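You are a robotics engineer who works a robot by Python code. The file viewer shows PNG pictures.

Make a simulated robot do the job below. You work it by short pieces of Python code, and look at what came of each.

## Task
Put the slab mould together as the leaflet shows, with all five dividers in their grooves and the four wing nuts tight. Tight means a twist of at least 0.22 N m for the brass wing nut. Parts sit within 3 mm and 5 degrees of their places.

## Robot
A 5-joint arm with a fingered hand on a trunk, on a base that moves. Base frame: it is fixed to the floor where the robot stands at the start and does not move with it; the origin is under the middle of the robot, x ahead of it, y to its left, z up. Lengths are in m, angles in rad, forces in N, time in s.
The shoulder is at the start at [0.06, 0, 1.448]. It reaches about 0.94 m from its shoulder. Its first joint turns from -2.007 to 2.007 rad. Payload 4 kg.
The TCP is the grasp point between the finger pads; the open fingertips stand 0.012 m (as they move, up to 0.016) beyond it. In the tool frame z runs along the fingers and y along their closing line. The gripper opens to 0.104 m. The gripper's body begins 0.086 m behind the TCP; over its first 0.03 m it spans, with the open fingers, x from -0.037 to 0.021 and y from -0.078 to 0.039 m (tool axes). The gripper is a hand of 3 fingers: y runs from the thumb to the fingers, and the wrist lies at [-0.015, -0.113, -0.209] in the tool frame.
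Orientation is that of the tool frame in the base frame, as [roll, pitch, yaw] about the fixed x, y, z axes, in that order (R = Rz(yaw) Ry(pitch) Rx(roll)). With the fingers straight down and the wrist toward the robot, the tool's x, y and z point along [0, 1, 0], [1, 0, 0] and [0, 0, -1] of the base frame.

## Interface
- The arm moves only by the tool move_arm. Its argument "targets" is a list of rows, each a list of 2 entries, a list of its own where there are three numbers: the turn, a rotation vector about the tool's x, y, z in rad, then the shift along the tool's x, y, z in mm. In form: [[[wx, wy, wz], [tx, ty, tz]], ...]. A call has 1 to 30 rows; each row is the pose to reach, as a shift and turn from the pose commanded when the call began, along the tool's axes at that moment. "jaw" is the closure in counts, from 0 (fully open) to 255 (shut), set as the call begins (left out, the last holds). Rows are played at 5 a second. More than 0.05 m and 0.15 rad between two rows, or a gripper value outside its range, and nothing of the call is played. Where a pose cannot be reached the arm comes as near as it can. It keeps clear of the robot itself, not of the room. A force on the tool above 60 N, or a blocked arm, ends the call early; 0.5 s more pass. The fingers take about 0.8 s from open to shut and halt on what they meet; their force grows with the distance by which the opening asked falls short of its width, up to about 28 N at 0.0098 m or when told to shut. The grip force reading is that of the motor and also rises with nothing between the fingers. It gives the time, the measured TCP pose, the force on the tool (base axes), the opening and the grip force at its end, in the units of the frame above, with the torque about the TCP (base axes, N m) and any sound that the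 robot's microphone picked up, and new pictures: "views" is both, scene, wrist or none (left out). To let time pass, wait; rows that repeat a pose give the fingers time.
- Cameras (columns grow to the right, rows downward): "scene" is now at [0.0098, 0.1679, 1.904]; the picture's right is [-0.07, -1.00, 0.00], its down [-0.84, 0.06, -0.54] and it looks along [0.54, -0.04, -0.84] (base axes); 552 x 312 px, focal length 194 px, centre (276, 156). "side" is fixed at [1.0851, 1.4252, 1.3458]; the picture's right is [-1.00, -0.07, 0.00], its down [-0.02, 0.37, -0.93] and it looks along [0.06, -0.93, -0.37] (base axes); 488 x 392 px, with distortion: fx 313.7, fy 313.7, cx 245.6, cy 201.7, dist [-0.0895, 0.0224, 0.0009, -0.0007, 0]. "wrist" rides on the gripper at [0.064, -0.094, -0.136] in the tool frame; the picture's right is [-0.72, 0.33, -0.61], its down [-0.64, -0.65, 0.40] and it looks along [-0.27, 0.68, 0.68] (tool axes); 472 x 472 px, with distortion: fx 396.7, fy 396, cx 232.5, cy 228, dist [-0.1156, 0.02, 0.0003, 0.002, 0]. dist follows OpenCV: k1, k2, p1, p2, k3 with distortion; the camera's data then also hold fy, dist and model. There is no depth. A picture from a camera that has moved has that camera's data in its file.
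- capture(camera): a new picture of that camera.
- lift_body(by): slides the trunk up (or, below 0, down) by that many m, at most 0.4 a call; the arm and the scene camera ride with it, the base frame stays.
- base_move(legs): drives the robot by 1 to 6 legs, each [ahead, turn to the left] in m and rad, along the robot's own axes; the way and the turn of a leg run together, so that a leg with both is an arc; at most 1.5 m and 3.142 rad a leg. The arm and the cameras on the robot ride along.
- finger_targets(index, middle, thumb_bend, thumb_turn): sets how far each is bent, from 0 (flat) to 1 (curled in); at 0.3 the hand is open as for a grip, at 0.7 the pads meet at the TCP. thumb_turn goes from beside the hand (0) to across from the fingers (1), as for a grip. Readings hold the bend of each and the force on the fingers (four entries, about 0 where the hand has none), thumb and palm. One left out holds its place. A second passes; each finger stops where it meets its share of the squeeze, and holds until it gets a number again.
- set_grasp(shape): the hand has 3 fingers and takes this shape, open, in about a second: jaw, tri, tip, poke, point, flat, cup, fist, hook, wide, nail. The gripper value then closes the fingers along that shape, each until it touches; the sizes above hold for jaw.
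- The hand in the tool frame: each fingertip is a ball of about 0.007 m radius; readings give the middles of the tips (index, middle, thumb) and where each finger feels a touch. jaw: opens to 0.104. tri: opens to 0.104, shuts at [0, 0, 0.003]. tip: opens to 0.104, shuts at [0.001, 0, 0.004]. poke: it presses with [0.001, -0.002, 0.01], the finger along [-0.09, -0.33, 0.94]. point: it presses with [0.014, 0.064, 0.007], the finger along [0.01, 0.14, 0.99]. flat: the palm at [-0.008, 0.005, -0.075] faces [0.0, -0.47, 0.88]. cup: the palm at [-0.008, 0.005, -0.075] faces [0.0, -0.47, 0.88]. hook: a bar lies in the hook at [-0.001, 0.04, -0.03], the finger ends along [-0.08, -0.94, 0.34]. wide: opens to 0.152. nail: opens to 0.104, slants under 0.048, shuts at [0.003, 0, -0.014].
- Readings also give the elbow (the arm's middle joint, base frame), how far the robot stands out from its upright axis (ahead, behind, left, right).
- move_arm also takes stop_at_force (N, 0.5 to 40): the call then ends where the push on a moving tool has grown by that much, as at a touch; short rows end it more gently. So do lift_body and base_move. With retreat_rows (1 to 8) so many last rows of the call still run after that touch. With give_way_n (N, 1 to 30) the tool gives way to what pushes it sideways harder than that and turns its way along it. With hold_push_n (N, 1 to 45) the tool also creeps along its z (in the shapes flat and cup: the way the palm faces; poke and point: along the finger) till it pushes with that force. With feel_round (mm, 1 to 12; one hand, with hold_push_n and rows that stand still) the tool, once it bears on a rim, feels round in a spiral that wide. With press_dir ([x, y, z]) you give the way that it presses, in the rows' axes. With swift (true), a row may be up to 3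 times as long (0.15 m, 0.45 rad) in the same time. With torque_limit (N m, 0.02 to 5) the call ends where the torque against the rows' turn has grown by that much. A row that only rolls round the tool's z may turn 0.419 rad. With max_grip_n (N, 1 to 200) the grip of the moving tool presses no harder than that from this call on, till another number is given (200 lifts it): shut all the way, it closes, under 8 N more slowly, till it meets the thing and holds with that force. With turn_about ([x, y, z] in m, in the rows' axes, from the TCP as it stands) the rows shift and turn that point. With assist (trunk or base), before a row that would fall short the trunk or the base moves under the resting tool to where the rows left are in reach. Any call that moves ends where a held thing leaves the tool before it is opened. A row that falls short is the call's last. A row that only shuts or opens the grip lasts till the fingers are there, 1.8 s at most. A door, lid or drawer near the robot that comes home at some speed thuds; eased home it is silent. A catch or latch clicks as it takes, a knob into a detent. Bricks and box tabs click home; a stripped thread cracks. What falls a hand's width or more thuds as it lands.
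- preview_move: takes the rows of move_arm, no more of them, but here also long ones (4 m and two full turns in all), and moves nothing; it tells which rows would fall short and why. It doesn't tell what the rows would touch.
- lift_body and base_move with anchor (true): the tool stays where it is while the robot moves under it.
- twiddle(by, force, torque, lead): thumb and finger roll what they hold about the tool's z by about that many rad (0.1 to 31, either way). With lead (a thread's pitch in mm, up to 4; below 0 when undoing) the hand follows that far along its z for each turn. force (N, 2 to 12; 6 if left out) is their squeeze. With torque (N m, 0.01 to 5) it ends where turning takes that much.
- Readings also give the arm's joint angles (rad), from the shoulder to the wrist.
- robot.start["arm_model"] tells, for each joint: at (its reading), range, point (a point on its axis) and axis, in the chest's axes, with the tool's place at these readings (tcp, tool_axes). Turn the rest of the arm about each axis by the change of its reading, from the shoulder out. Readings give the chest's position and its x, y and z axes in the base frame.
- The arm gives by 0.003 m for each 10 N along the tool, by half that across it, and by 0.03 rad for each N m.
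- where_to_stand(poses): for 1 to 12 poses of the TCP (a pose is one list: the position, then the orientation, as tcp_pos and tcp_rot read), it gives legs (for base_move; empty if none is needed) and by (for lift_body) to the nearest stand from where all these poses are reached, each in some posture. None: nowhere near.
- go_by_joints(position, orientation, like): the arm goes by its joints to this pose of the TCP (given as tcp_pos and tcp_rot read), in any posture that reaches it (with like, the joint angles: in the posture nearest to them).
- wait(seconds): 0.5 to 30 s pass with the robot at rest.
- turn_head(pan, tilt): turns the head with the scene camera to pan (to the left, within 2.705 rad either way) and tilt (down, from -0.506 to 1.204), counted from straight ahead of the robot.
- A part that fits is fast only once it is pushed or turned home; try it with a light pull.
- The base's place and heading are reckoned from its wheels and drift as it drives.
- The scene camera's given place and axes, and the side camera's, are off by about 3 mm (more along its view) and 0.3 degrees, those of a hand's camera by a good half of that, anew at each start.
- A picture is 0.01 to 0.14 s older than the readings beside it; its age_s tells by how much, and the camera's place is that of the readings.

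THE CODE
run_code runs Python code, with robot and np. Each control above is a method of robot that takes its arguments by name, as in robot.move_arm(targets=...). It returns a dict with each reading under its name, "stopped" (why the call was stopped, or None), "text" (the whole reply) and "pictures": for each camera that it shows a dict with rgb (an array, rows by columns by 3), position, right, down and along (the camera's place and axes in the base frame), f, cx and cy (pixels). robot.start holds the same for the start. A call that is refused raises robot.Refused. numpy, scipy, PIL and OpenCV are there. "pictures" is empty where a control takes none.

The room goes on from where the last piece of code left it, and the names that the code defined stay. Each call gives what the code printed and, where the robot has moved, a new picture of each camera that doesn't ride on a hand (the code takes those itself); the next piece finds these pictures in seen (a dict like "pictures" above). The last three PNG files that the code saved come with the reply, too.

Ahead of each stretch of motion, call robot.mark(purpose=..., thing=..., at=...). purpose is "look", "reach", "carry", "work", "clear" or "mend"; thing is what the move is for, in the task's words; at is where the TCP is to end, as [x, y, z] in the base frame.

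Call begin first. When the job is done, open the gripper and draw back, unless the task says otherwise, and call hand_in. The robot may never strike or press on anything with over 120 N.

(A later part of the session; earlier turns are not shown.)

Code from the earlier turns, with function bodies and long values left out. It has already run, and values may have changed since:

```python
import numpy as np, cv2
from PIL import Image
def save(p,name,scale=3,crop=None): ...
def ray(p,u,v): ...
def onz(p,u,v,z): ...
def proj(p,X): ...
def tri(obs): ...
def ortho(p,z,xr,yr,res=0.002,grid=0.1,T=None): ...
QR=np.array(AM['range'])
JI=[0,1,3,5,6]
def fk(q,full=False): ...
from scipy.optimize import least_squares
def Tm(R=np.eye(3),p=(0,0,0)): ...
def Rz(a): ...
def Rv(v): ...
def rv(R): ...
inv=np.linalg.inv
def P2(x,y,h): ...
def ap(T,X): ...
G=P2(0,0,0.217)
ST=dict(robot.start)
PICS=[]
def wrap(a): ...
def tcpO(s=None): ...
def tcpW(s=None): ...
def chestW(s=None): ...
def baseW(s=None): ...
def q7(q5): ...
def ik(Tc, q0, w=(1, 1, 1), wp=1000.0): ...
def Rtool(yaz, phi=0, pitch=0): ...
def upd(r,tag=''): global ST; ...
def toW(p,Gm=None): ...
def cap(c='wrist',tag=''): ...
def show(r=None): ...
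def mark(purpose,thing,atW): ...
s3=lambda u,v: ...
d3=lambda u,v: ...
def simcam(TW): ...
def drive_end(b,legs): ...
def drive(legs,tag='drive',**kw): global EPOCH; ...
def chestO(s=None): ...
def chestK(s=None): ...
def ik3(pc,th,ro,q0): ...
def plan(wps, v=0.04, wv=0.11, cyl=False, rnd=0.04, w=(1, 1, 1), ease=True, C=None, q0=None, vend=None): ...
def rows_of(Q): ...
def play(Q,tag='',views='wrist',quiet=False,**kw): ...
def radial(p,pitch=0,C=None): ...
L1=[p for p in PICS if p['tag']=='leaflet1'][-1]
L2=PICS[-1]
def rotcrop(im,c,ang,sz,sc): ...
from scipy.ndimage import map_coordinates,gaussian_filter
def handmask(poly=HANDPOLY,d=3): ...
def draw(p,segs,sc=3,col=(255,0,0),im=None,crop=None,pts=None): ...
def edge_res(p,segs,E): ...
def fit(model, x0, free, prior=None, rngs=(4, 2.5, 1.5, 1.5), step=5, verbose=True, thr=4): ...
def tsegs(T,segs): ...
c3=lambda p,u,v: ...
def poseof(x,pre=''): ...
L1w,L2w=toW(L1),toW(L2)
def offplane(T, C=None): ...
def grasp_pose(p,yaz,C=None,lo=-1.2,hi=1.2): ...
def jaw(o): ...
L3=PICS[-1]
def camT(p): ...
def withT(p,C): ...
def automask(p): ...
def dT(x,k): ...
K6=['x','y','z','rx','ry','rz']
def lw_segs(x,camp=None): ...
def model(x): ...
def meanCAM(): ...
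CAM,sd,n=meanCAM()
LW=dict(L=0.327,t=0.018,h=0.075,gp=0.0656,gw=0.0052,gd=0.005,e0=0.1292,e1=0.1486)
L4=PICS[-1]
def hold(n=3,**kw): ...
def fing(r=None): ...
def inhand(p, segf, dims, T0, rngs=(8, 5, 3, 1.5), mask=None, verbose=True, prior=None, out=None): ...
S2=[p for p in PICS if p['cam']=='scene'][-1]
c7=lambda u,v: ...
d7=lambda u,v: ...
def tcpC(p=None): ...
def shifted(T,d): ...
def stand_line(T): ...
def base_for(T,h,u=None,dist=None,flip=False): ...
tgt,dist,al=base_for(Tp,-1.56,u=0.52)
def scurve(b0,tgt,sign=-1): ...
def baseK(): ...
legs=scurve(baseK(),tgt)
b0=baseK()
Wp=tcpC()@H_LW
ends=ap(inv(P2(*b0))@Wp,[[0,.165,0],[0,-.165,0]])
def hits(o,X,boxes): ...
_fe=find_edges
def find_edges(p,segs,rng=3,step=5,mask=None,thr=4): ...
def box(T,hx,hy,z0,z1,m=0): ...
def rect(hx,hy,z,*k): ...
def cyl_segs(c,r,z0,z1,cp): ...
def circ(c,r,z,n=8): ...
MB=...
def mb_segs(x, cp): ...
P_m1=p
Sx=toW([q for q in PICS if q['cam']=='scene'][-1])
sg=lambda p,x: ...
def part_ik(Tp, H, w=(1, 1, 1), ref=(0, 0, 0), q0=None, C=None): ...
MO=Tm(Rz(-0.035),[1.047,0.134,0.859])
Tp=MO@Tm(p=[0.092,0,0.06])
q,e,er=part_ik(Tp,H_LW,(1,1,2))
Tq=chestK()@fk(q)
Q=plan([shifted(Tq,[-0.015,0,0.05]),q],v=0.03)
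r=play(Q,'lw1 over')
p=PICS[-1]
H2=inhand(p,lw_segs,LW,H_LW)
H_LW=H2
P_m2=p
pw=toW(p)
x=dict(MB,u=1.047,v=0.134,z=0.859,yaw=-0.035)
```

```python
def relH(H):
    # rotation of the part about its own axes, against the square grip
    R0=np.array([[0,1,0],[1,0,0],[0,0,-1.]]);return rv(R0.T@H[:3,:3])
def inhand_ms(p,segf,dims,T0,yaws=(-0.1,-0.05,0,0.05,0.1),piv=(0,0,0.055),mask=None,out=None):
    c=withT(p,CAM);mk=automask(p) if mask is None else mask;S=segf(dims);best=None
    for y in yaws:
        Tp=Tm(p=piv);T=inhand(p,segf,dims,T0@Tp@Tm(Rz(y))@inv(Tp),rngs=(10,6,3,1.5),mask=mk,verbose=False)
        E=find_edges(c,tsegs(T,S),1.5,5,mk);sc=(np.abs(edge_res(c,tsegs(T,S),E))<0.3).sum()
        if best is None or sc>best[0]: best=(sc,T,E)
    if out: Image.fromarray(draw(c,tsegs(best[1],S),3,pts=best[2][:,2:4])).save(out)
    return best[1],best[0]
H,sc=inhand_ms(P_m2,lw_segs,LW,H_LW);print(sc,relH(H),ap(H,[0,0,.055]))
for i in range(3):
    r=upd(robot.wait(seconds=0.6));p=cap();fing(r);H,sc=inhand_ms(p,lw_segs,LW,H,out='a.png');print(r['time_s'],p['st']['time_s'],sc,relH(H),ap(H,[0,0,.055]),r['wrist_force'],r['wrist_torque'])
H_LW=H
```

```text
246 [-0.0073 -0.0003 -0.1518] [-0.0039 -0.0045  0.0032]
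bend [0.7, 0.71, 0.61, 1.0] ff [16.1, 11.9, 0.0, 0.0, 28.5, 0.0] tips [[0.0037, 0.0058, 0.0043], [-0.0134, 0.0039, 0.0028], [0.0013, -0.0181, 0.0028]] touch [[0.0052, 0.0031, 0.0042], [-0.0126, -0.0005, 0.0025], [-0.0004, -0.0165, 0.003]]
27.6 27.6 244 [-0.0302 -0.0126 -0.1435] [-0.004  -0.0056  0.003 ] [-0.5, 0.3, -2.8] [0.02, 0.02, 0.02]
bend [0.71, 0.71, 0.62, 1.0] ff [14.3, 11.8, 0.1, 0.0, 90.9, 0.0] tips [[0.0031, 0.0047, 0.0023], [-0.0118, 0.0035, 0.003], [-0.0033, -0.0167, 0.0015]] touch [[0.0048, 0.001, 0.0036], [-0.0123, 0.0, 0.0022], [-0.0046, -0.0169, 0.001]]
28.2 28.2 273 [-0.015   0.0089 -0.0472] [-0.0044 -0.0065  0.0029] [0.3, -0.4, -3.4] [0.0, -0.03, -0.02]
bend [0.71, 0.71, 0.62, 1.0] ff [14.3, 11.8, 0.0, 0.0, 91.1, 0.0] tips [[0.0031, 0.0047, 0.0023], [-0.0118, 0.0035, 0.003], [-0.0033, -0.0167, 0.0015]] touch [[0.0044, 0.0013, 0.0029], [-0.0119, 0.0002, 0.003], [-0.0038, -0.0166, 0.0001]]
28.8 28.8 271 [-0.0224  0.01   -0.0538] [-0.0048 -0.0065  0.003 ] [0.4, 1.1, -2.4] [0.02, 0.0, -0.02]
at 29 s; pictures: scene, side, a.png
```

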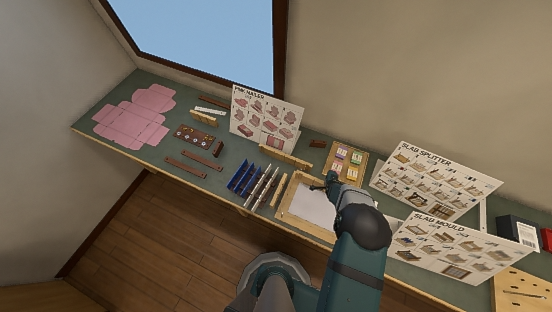

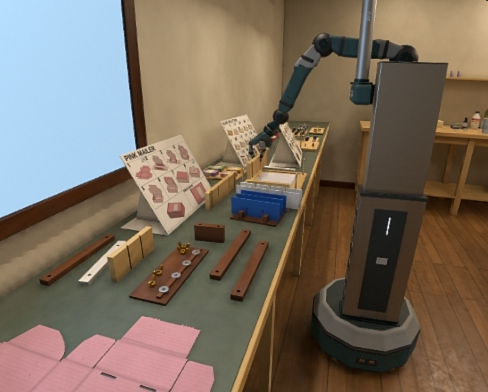

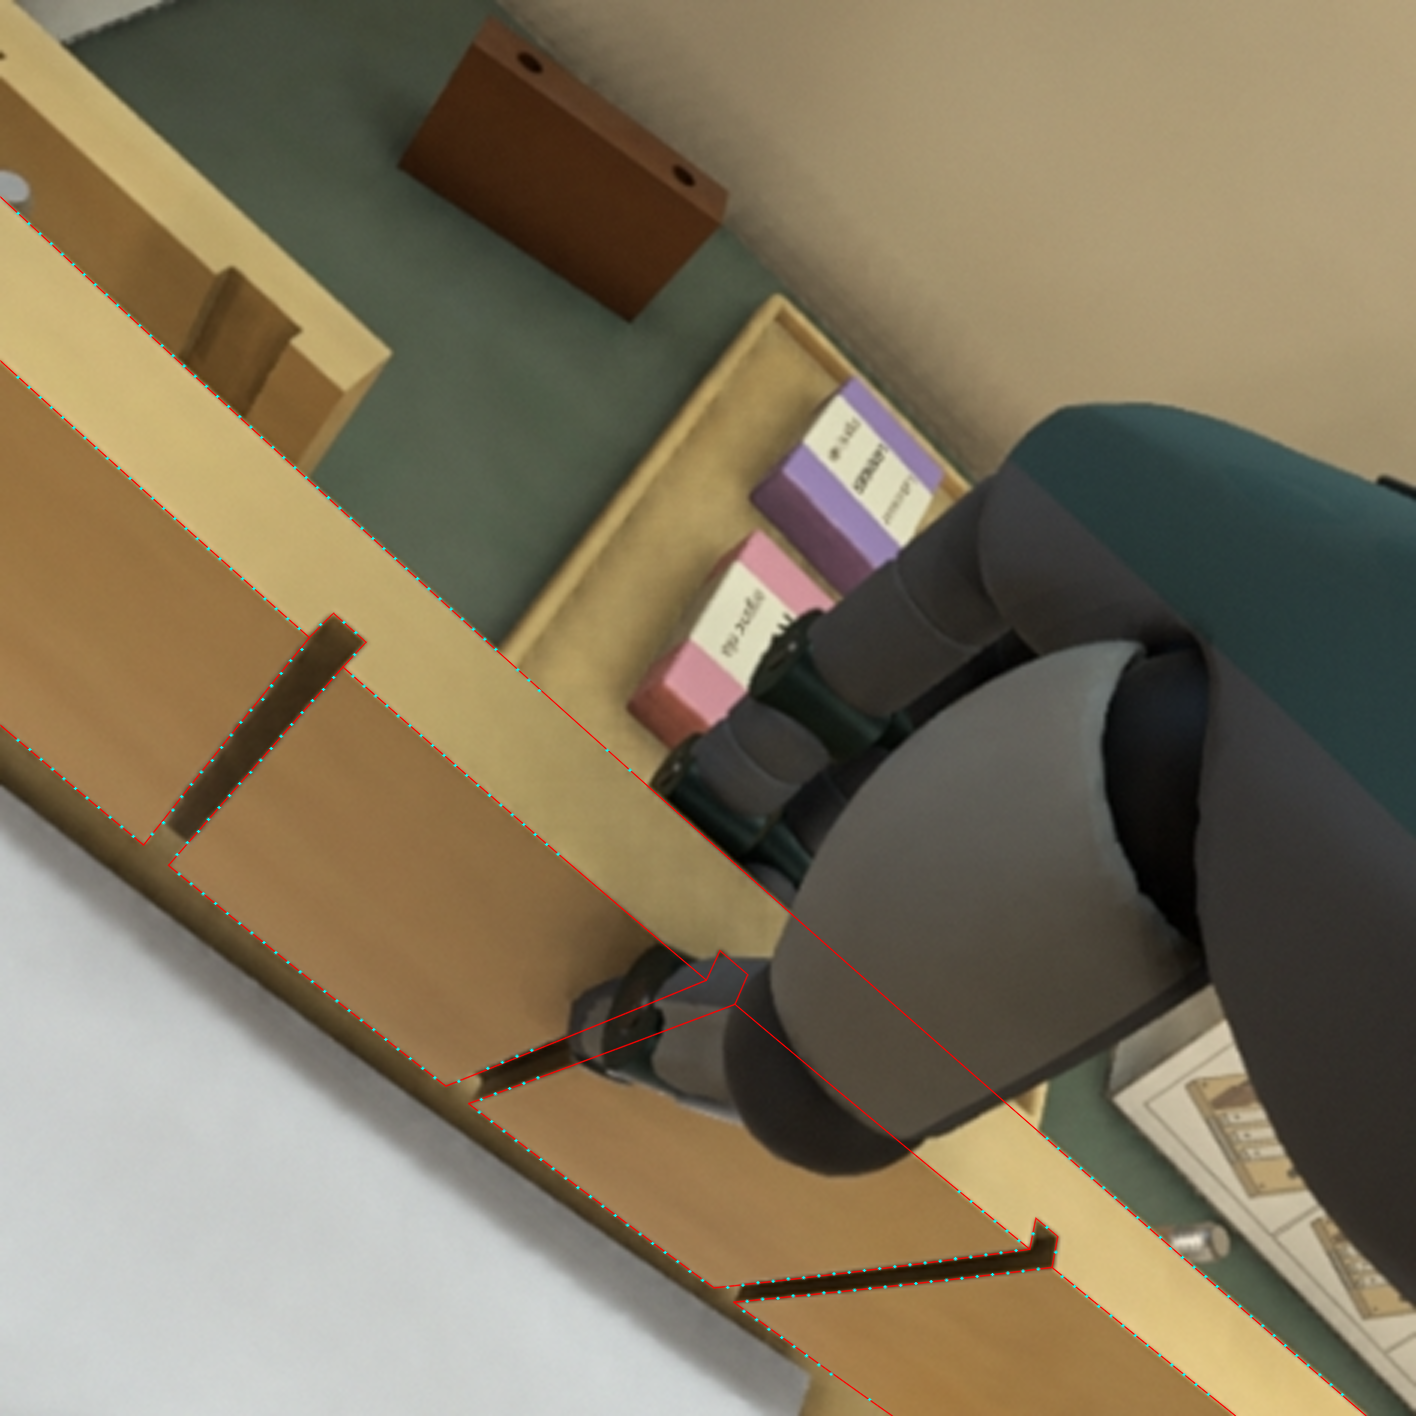

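```python
P_m3=p
def lwbox(T,m=0.002): return box(T,LW['t']/2,LW['L']/2,0,LW['h'],m)
def wcam(p): return withT(toW(p),camT(toW(p)))
def heldT(p,H): return camT(toW(p))@inv(CAM)@H
Hm1,_=inhand_ms(P_m1,lw_segs,LW,H_LW);Hm2,_=inhand_ms(P_m2,lw_segs,LW,H_LW);P_l=[q for q in PICS if q['tag']=='lw1 lift'][-1];Hl,_=inhand_ms(P_l,lw_segs,LW,H_LW)
V=[(L2,None),(P_l,Hl),(P_m1,Hm1),(P_m2,Hm2),(P_m3,H_LW)]
VV=[(wcam(p),(automask(p),[lwbox(heldT(p,H))] if H is not None else [])) for p,H in V]
x0=dict(MB,u=1.050,v=0.134,z=0.859,yaw=-0.035,au=1.049,av=0.133,az=0.859,ayaw=-0.035,sr=0.0035,hs=0.118)
def model(x):
    out=[]
    for i,(c,m) in enumerate(VV):
        T=poseof(dict(x,az=x['z']),'a' if i<2 else '');out.append((c,tsegs(T,mb_segs(x,ap(inv(T),c['position']))),m))
    return out
pr={k:(MB[k],0.003) for k in MB if k not in('hs',)};pr['z']=(0.859,0.001)
x,Es=fit(model,x0,['u','v','yaw','au','av','ayaw']+list(pr),pr,rngs=(8,5,3,2,1.5),thr=3)
M=model(x)
Image.fromarray(np.hstack([draw(M[i][0],M[i][1],2,pts=Es[i][:,2:4]) for i in(2,4)])).save('a.png')
Image.fromarray(np.hstack([draw(M[0][0],M[0][1],7,crop=(0,0,135,135),pts=Es[0][:,2:4])[:944],draw(M[3][0],M[3][1],2,pts=Es[3][:,2:4])])).save('b.png')
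```

```text
n [131, 25, 58, 59, 65] median |res| 0.10 px u=1.0509(0.0002) v=0.1304(0.0003) yaw=-0.0210(0.0006) au=1.0514(0.0009) av=0.1336(0.0008) ayaw=-0.0249(0.0018) bx=0.1420(0.0003) by=0.1802(0.0005) hb=0.0143(0.0005) rx_=0.1083(0.0002) ry_=0.1632(0.0004) hf=0.0143(0.0005) wx=0.0887(0.0001) wy=0.1279(0.0004) hw=0.0150(0.0005) sx=0.1236(0.0003) sy=0.1449(0.0004) sr=0.0030(0.0001) z=0.8595(0.0008)
at 29 s; pictures: a.png, b.png
```

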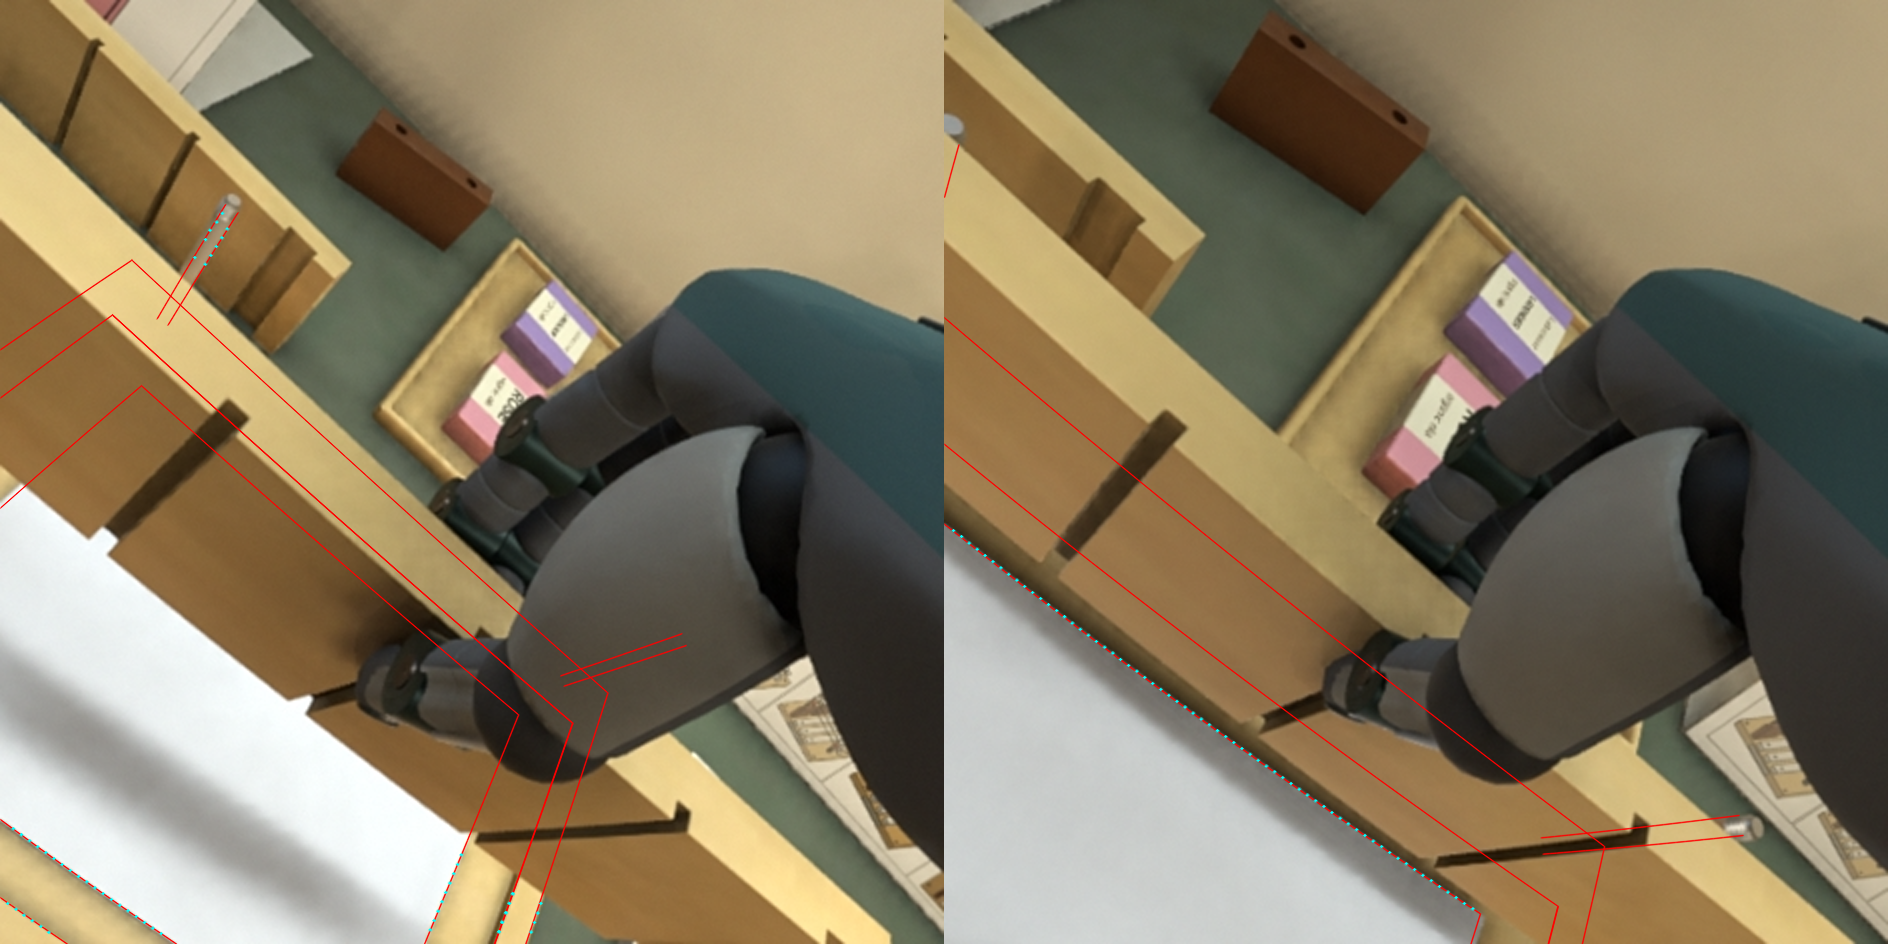

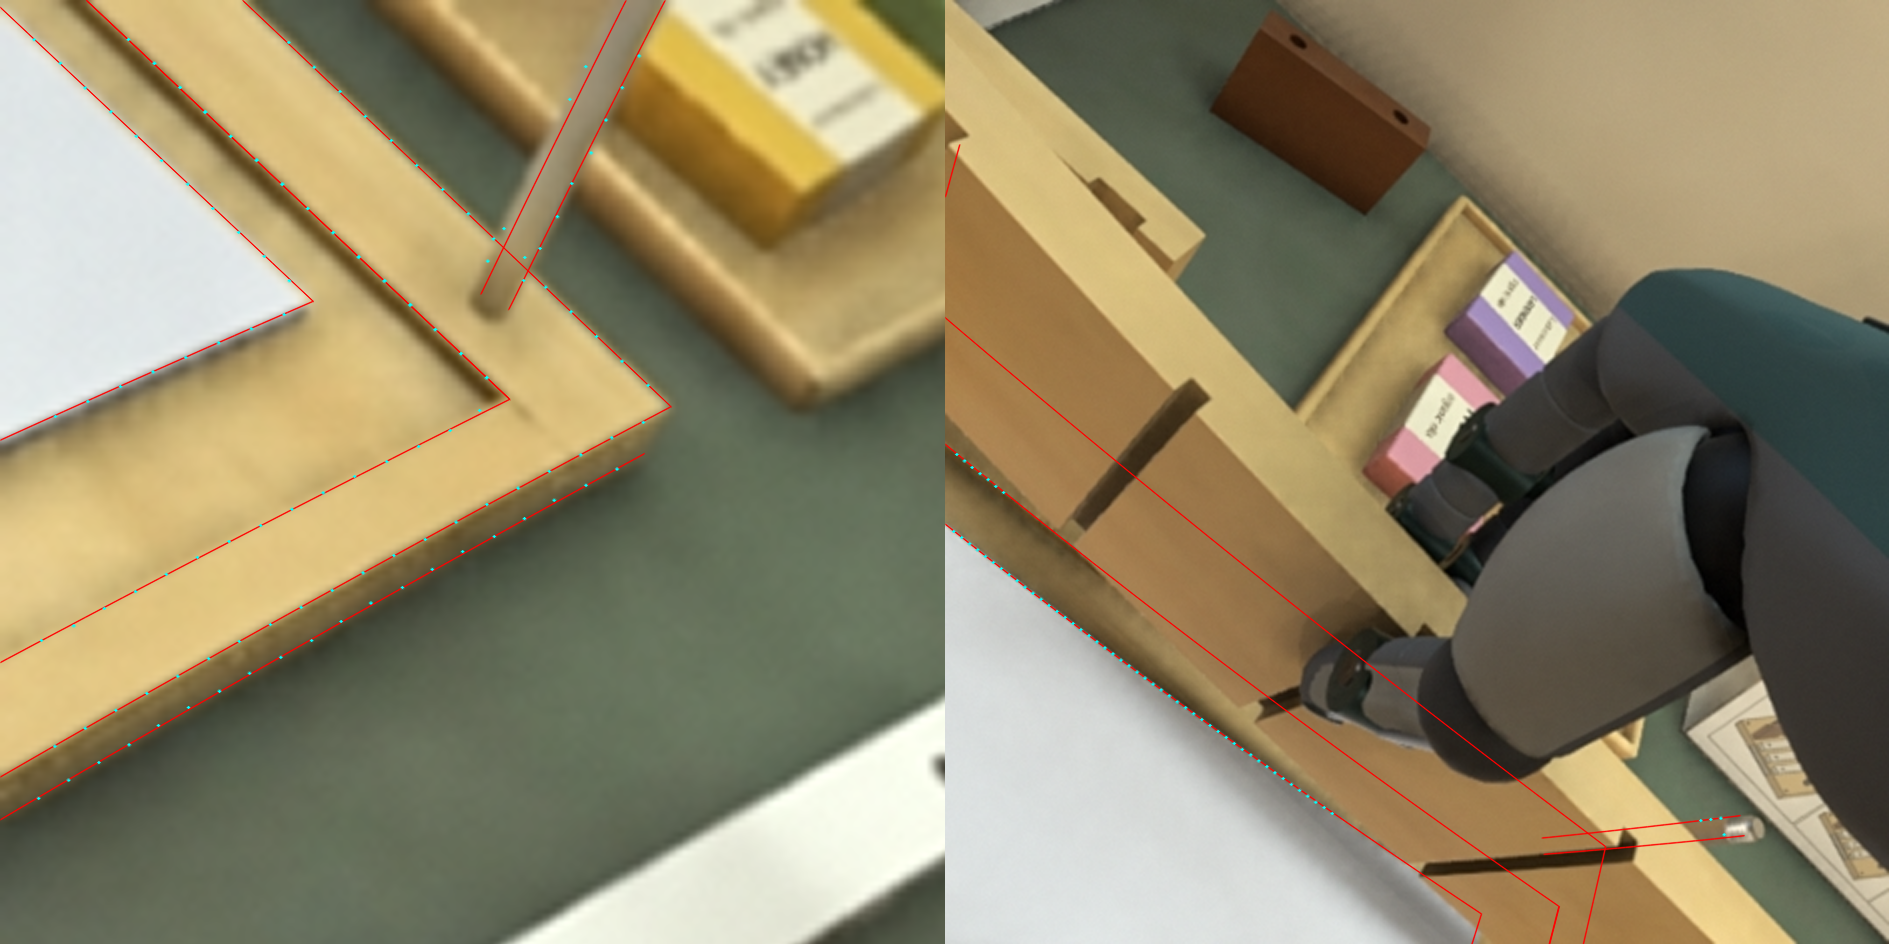

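```python
MB=dict(bx=0.142,by=0.182,hb=0.015,rx_=0.1083,ry_=0.165,hf=0.012,wx=0.0887,wy=0.130,hw=0.015,sx=0.1245,sy=0.144,hs=0.120,sr=0.004)
x0=dict(MB,u=1.0509,v=0.1325,z=0.859,yaw=-0.021,au=1.0514,av=0.1355,ayaw=-0.025)
pr={k:(MB[k],0.002) for k in MB if k not in('hs','sr','hw')};pr['z']=(0.859,0.001);pr['hb']=(0.015,0.0003)
def model(x):
    out=[];x=dict(x,hw=x['hb'])
    for i,(c,m) in enumerate(VV):
        T=poseof(dict(x,az=x['z']),'a' if i<2 else '');out.append((c,tsegs(T,mb_segs(x,ap(inv(T),c['position']))),m))
    return out
x,Es=fit(model,x0,['u','v','yaw','au','av','ayaw']+list(pr),pr,rngs=(2.5,2,1.5,1.5),thr=3,step=3)
M=model(x)
Image.fromarray(np.hstack([draw(M[i][0],M[i][1],2,pts=Es[i][:,2:4]) for i in(2,4)])).save('a.png')
MB.update({k:x[k] for k in MB});MB['hw']=MB['hb'];MO=poseof(x)
rel=inv(MO)@heldT(P_m3,H_LW);print(rel[:3,3],rv(rel[:3,:3]))
xc=(MB['wx']+MB['rx_'])/2
for w_ in[(1,1,1),(1,1,3)]: print(part_ik(MO@Tm(p=[xc,0,0.025]),H_LW,w_))
```

```text
n [221, 48, 100, 97, 108] median |res| 0.11 px u=1.0513(0.0002) v=0.1317(0.0002) yaw=-0.0212(0.0004) au=1.0526(0.0007) av=0.1361(0.0007) ayaw=-0.0250(0.0014) bx=0.1416(0.0003) by=0.1824(0.0004) hb=0.0146(0.0002) rx_=0.1081(0.0002) ry_=0.1652(0.0003) hf=0.0144(0.0003) wx=0.0888(0.0001) wy=0.1299(0.0003) sx=0.1256(0.0002) sy=0.1454(0.0003) z=0.8585(0.0007)
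[ 0.0855 -0.0045  0.0622] [ 0.0017  0.028  -0.0259]
(array([-1.6009,  1.4281,  0.    ,  1.2953,  0.    , -0.2383,  0.0246]), array([-0.,  0.,  0.]), array([-0.007 , -0.0005, -0.0047]))
(array([-1.6014,  1.4281,  0.    ,  1.2951,  0.    , -0.2381,  0.0203]), array([-0.,  0.,  0.]), array([-0.0096, -0.0006, -0.0007]))
at 29 s; pictures: a.png
```

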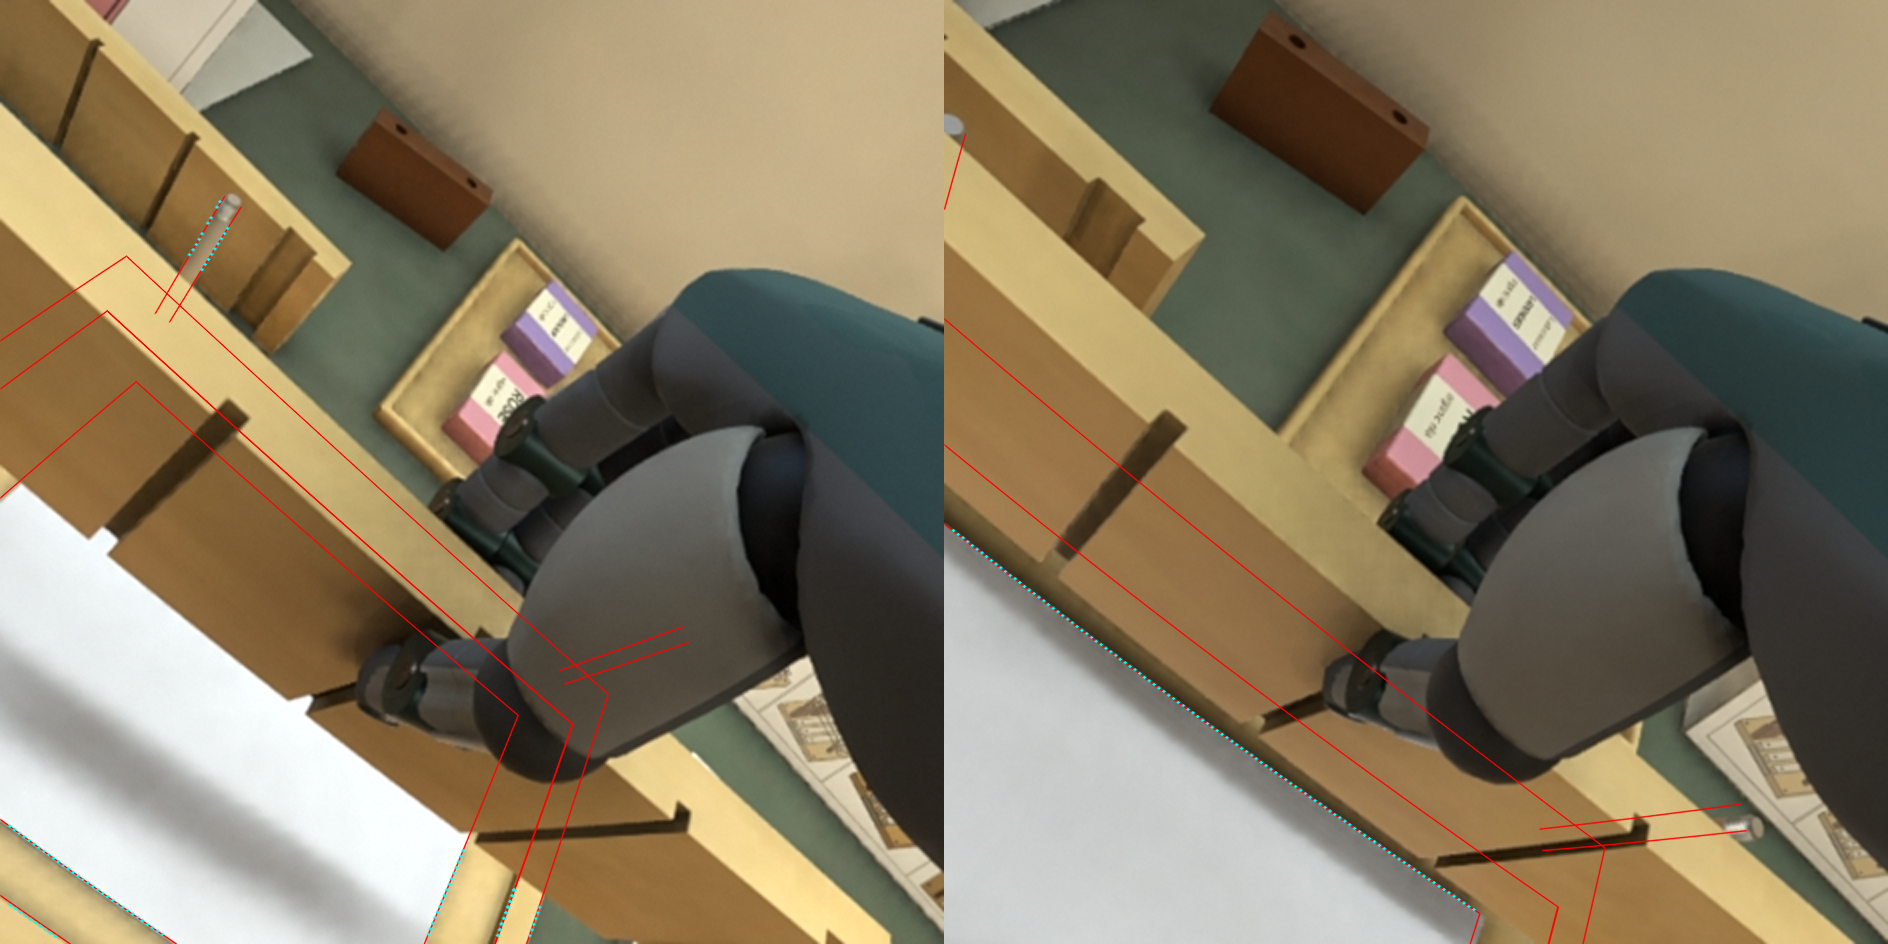

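```python
Tw0=Tm(Rz(-0.027),[0.9145,-0.2775,0.859])
for p in (L1,L2,L3,L4):
    H=inhand(p,lw_segs,LW,inv(G@camT(p)@inv(CAM))@Tw0,verbose=False,rngs=(8,5,3,2,1.5));Wp=G@camT(p)@inv(CAM)@H;Wq=tcpW(p['st'])@H
    C=G@chestO(p['st']);Wr=C@fk(np.array(p['st']['joint angles']))@H
    print(p['tag'],p['age_s'],'cam',ap(Wp,[0,0,.075]),rv(Wp[:3,:3]),'| tcp',ap(Wq,[0,0,.075]),rv(Wq[:3,:3]),'| fk',ap(Wr,[0,0,.075]),rv(Wr[:3,:3]))
for p in [q for q in PICS if q['cam']=='wrist']:
    s=p['st'];A=inv(camT(p)@inv(CAM))@tcpO(s);B=(camT(p)@inv(CAM))@inv(fk(np.array(s['joint angles'])))
    print(p['id'],p['tag'],s['time_s'],A[:3,3]*1000,rv(A[:3,:3])*1000,'chest by cam',B[:3,3],rv(B[:3,:3]),np.array(s['chest position']))
```

```text
leaflet1 0.134 cam [ 0.9163 -0.2763  0.9318] [ 0.0059 -0.0035 -0.0215] | tcp [ 0.9165 -0.2764  0.9319] [ 0.0065 -0.0043 -0.0226] | fk [ 0.9163 -0.2766  0.9326] [ 0.0044 -0.0038 -0.0211]
leaflet2 0.11 cam [ 0.916  -0.2767  0.9311] [ 0.004   0.0002 -0.0256] | tcp [ 0.9167 -0.2771  0.9304] [ 0.0039 -0.0006 -0.0246] | fk [ 0.9166 -0.2767  0.9308] [ 0.004  -0.0009 -0.0247]
lw1 pre 0.12 cam [ 0.9151 -0.2779  0.9336] [-0.0017 -0.0009 -0.0256] | tcp [ 0.914  -0.278   0.9336] [-0.0025 -0.0011 -0.025 ] | fk [ 0.914  -0.2776  0.9325] [-0.0001  0.001  -0.0267]
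lw1 down 0.11 cam [ 0.9154 -0.2794  0.9337] [-0.0002 -0.0012 -0.0274] | tcp [ 0.9145 -0.279   0.9334] [ 0.0015 -0.0002 -0.0247] | fk [ 0.9147 -0.2784  0.9336] [ 0.0008 -0.0009 -0.0256]
1 start 0.0 [ 0.6057  0.7554 -0.8358] [1.5869 0.1135 0.3841] chest by cam [-0.0005  0.0002  1.4475] [-0.0011 -0.0007 -0.0001] [-0.0004 -0.0003  1.4468]
5 leaflet1 12.1 [-0.0477 -0.133   0.0884] [-0.5803  0.788   1.1165] chest by cam [ 0.3614 -0.3225  1.447 ] [ 0.0012  0.0014 -1.8432] [ 0.3613 -0.3221  1.4476]
6 leaflet2 13.9 [-0.4516  0.5105  0.7908] [-0.7929 -0.1481 -0.9501] chest by cam [ 0.3613 -0.3216  1.4483] [-0.0008  0.0009 -1.8437] [ 0.3613 -0.322   1.4476]
7  13.9 [-0.4516  0.5105  0.7908] [-0.7929 -0.1481 -0.9501] chest by cam [ 0.3613 -0.3216  1.4483] [-0.0008  0.0009 -1.8437] [ 0.3613 -0.322   1.4476]
10 lw1 pre 16.0 [-0.1181 -1.13    0.0056] [-0.2142 -0.7525 -0.5516] chest by cam [ 0.3616 -0.3219  1.4477] [-0.     -0.0028 -1.8417] [ 0.3615 -0.3219  1.4476]
11 lw1 down 17.3 [ 0.4321 -0.853   0.2716] [ 1.1209  1.6624 -2.705 ] chest by cam [ 0.3623 -0.3217  1.4475] [-0.0007 -0.001  -1.8447] [ 0.3616 -0.322   1.4476]
12 lw1 grip 19.2 [ 0.6192 -2.1784  0.4652] [ 2.0544  1.6627 -2.5116] chest by cam [ 0.3619 -0.3216  1.4468] [-0.     -0.0019 -1.8445] [ 0.3615 -0.3219  1.4476]
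13  19.9 [ 1.5113 -0.8964  0.3339] [ 2.9591  0.4265 -3.3318] chest by cam [ 0.3622 -0.3217  1.4474] [-0.001  -0.0009 -1.8451] [ 0.3616 -0.3221  1.4476]
14 lw1 lift 21.5 [ 0.4271 -1.6792  1.0774] [ 2.5645 -1.6058 -0.8384] chest by cam [ 0.3626 -0.3231  1.4476] [-0.0005 -0.0012 -1.8424] [ 0.3615 -0.322   1.4476]
15  21.5 [ 0.4271 -1.6792  1.0774] [ 2.5645 -1.6058 -0.8384] chest by cam [ 0.3626 -0.3231  1.4476] [-0.0005 -0.0012 -1.8424] [ 0.3615 -0.322   1.4476]
17  24.8 [-0.6455 -0.2968  0.8325] [ 1.6125 -2.1633 -0.0001] chest by cam [0.5411 0.0351 1.4463] [ 0.002  -0.001  -1.7712] [0.5415 0.033  1.4469]
18 lw1 over 27.0 [-0.1927 -1.0534  0.3926] [ 2.042  -0.8706 -1.1606] chest by cam [0.542  0.0331 1.4469] [ 0.0026 -0.0008 -1.7715] [0.5412 0.0323 1.448 ]
19  27.6 [-0.1717 -0.9551  0.3914] [ 2.0122 -0.8637 -1.122 ] chest by cam [0.5419 0.0331 1.4469] [ 0.0018  0.0001 -1.7715] [0.5414 0.0323 1.448 ]
20  28.2 [-0.0803 -1.0151  0.3253] [ 2.2455 -0.8578 -1.0932] chest by cam [0.5423 0.033  1.4477] [ 0.0005  0.0016 -1.7714] [0.5414 0.0323 1.448 ]
21  28.8 [-0.0824 -1.0143  0.405 ] [ 2.2579 -0.9455 -1.1308] chest by cam [0.5423 0.033  1.4479] [ 0.0006  0.0017 -1.7715] [0.5414 0.0323 1.448 ]
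at 29 s; pictures: none, as the robot has not moved
```

```python
def chestC():
    # chest pose that agrees with the last hand picture's camera pose
    p=[q for q in PICS if q['cam']=='wrist'][-1];T=tcpC(p);q=np.array(p['st']['joint angles']);F=fk(q);C=T@inv(F)
    R=Rz(np.arctan2(C[1,0]-C[0,1],C[0,0]+C[1,1]));return Tm(R,T[:3,3]-R@F[:3,3])
def step_to(rel_now,rel_goal,Mo,H,w=(1,1,1),ref=(0,0,0)):
    # joint goal that moves the part from its measured pose in the mould to the goal; errors of the readings cancel
    C=chestK();q0=np.array(ST['joint angles']);Tn=C@fk(q0)@H;Mv=Tn@inv(rel_now)
    return part_ik(Mv@rel_goal,H,w,ref,q0,C)
rel_now=Tm(p=[0,0.0015,0])@rel
q,e,er=step_to(rel_now,Tm(p=[xc,0,0.023]),MO,H_LW,(1,1,2));print(er)
Q=plan([q],v=0.015);Q+= [Q[-1]]*2
r=play(Q,'lw1 low',max_grip_n=16);p=PICS[-1];fing();H_LW,sc=inhand_ms(p,lw_segs,LW,H_LW);print(sc,relH(H_LW),ap(H_LW,[0,0,.055]))
def fit_mould(p,M0,boxes,segf=None,free=('x','y','rz'),rngs=(5,3,2,1.5),prior=None,verbose=True,thr=3):
    c=wcam(p);m=(automask(p),boxes);segf=segf or (lambda cp:mb_segs(MB,cp));S=segf(ap(inv(M0),c['position']))
    pr={'x':(0,0.004),'y':(0,0.004),'rz':(0,0.01),'z':(0,0.001),'rx':(0,0.003),'ry':(0,0.003)};pr.update(prior or {});pr={k:v for k,v in pr.items() if k in free}
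    x,Es=fit(lambda x:[(c,tsegs(M0@dT(x,''),S),m)],{k:0. for k in K6},list(free),pr,rngs=rngs,step=3,thr=thr,verbose=verbose)
    M=M0@dT(x,'');return M,c,tsegs(M,S),Es[0]
Th=heldT(p,H_LW);M1,c,S,E=fit_mould(p,MO,[lwbox(Th)]);rel=inv(M1)@Th;print(rel[:3,3],rv(rel[:3,:3]))
im=draw(c,S,3,pts=E[:,2:4]);im=draw(c,tsegs(Th,lw_segs(LW)),3,(0,0,255),im);Image.fromarray(im).save('a.png')
```

```text
[-0.0102 -0.0006 -0.0017]
t 30.3 stop None | tcpW [1.1552 0.1325 0.9386] y [0.9997 0.0252 0.0026] z [ 0.0022  0.0151 -0.9999] | F [-0.0661 -0.629  -3.6   ] M [ 0.026 -0.025  0.01 ] open 0.0054 grip 16.5 | q [-1.599  1.435  1.288 -0.229  0.024] base [ 0.5173  0.1464 -1.556 ] chest z 1.448
   >> ['mean force: [-0.23, 0.15, -2.77]', 'touch: [[0.0062, 0.0003, 0.0033], [-0.0112, -0.0011, 0.0034], [-0.0019, -0.016, 0.0022]]', "joints allow a turn about the tool's z of: [0.0, 0.0]"]
bend [0.71, 0.71, 0.62, 1.0] ff [7.8, 7.3, 0.0, 0.1, 83.4, 0.0] tips [[0.0058, 0.0048, 0.0032], [-0.0106, 0.0041, 0.0025], [-0.0012, -0.0179, 0.0035]] touch [[0.0062, 0.0003, 0.0033], [-0.0112, -0.0011, 0.0034], [-0.0019, -0.016, 0.0022]]
276 [-0.0092  0.0092 -0.0429] [-0.0029 -0.007   0.0035]
n [22] median |res| 0.12 px x=0.0007(0.0006) y=0.0001(0.0022) rz=0.0005(0.0082)
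[ 0.0954 -0.0001  0.0223] [0.0072 0.0073 0.0024]
at 30 s; pictures: scene, side, a.png
```

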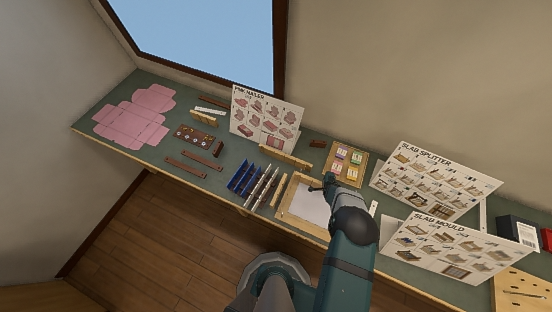

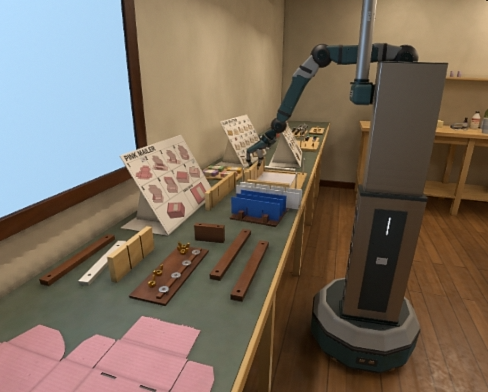

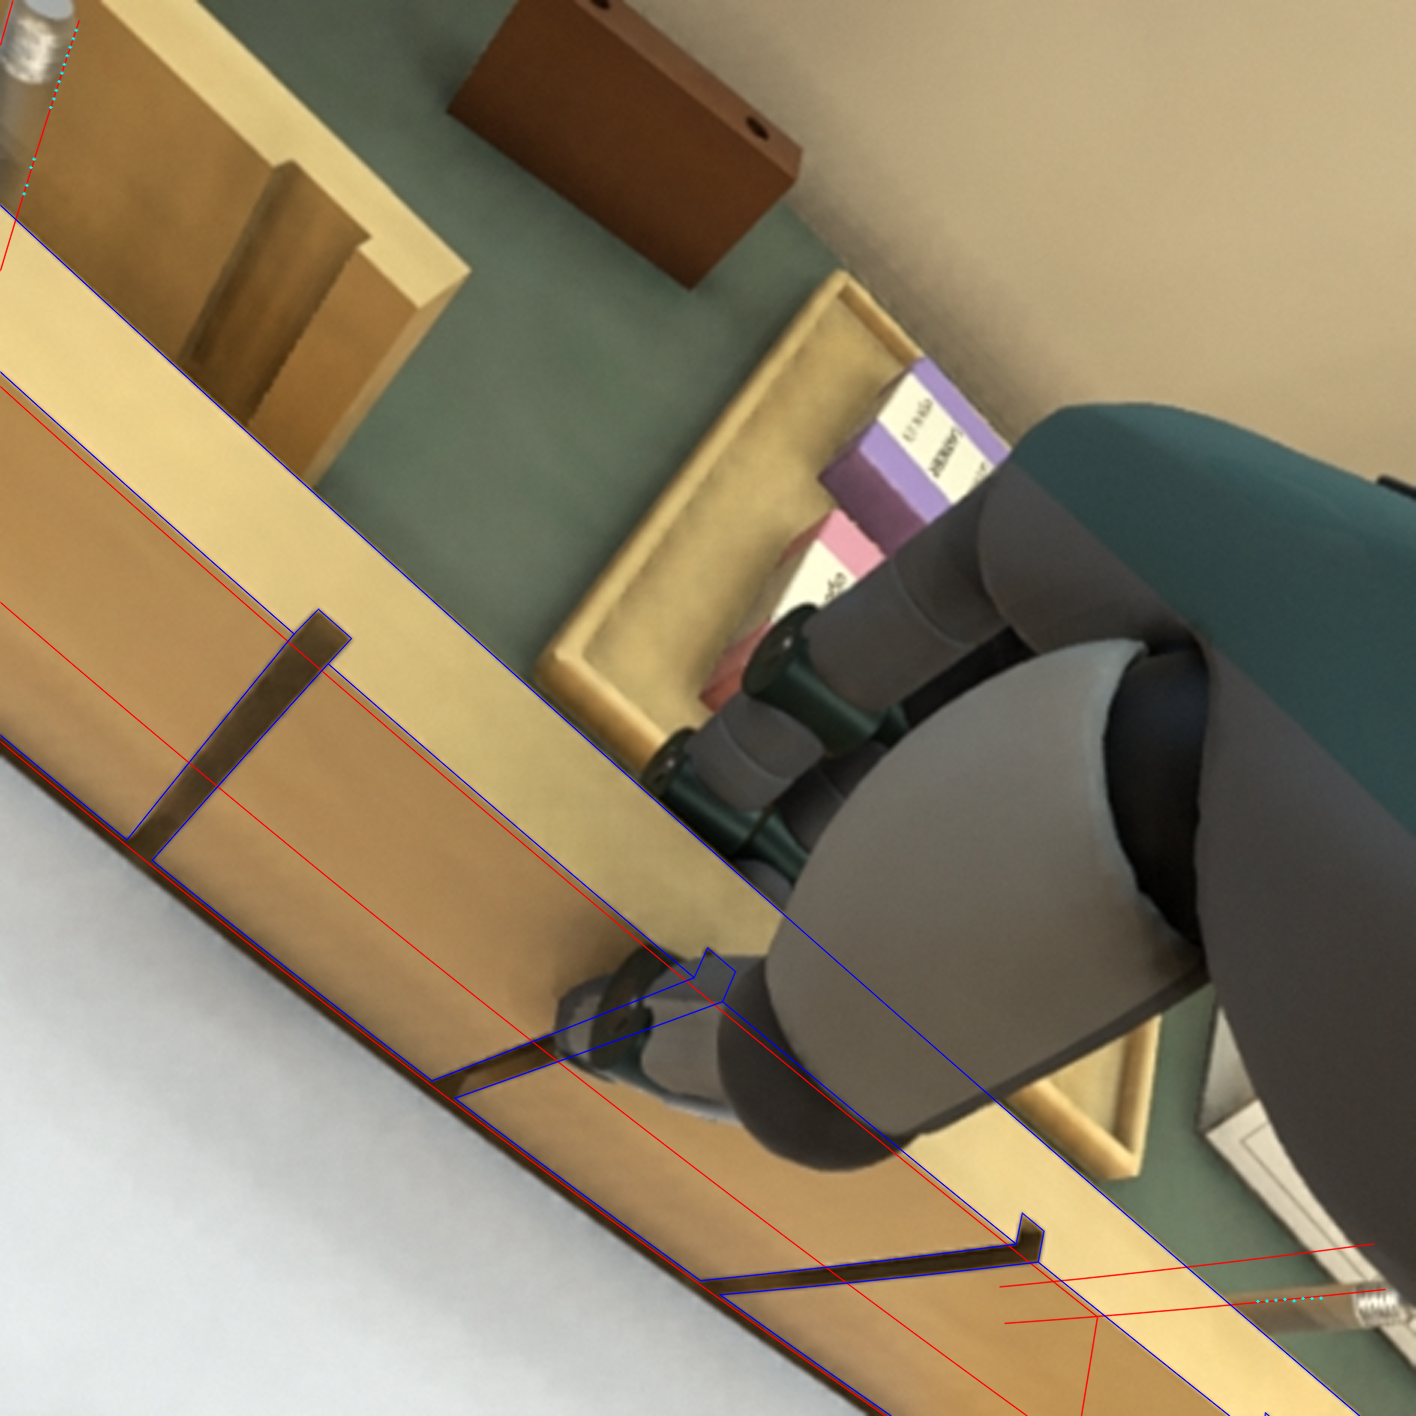

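```python
P_m4=p
pts={'blockBL':[(505,260),(398,163),(446,110)],'blockBR':[(666,376),(630,322),(692,290)],'wall TR back':[(527,396),(391,352),(471,270)],'wall TR front':[(503,419),(343,392),(419,308)],'groove':[(436,341),(231,266),(291,160)],'traycorner':[(779,358),(778,293),(841,270)]}
for k,v in pts.items():
    X,e=tri([c3(P,*uv) for P,uv in zip((P_m1,P_m3,P_m4),v)]);X2,e2=tri([c3(P,*uv) for P,uv in zip((P_m1,P_m3),v)])
    print(k,X,e,X2,e2,(proj(toW(P_m4),X2)[0]+.5)*3-.5-v[2])
for P in(P_m3,P_m4): print(tcpC(P)[:3,3],rv(tcpC(P)[:3,:3]@Rtool(0).T),tcpW(P['st'])[:3,3],rv(tcpW(P['st'])[:3,:3]@Rtool(0).T))
p=cap();print(np.abs(gaussian_filter(p['rgb'].astype(float).mean(2),1)-gaussian_filter(P_m4['rgb'].astype(float).mean(2),1)).mean(),p['st']['time_s'])
P_m5=p
print(tcpC(p)[:3,3],rv(tcpC(p)[:3,:3]@Rtool(0).T))
c=wcam(p);Image.fromarray(draw(c,tsegs(MO,mb_segs(MB,ap(inv(MO),c['position']))),3)).save('a.png')
```

```text
blockBL [1.4034 0.283  0.8513] [0.0001, 0.0004, 0.0003] [1.3986 0.2822 0.8549] [0.0, 0.0] [-0.6657 -2.779 ]
blockBR [1.4194 0.1873 0.857 ] [0.0015, 0.0001, 0.0016] [1.4739 0.187  0.8186] [0.0003, 0.0003] [-12.9938   4.6878]
wall TR back [1.2521 0.2235 0.926 ] [0.0006, 0.0004, 0.001] [1.2538 0.2241 0.9241] [0.0, 0.0] [-7.7521  0.1424]
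wall TR front [1.2317 0.2236 0.9278] [0.0003, 0.0004, 0.0006] [1.2294 0.2237 0.9299] [0.0001, 0.0001] [-4.559  -4.3332]
groove [1.2363 0.2581 0.9291] [0.0001, 0.0002, 0.0002] [1.2356 0.258  0.9297] [0.0001, 0.0001] [-1.9645 -1.0792]
traycorner [1.4903 0.1498 0.8674] [0.0004, 0.0007, 0.0011] [1.4996 0.1495 0.8621] [0.0002, 0.0002] [-4.1898 -1.9982]
[1.1448 0.1301 0.9787] [0.0249 0.0174 0.0063] [1.1437 0.13   0.9783] [0.0239 0.0197 0.0074]
[1.1546 0.1324 0.9394] [ 0.0165 -0.0022  0.0245] [1.1552 0.1325 0.9386] [ 0.015  -0.0024  0.0252]
17.067926781097384 30.3
[1.1546 0.1324 0.9394] [ 0.0165 -0.0022  0.0245]
at 30 s; pictures: a.png
```

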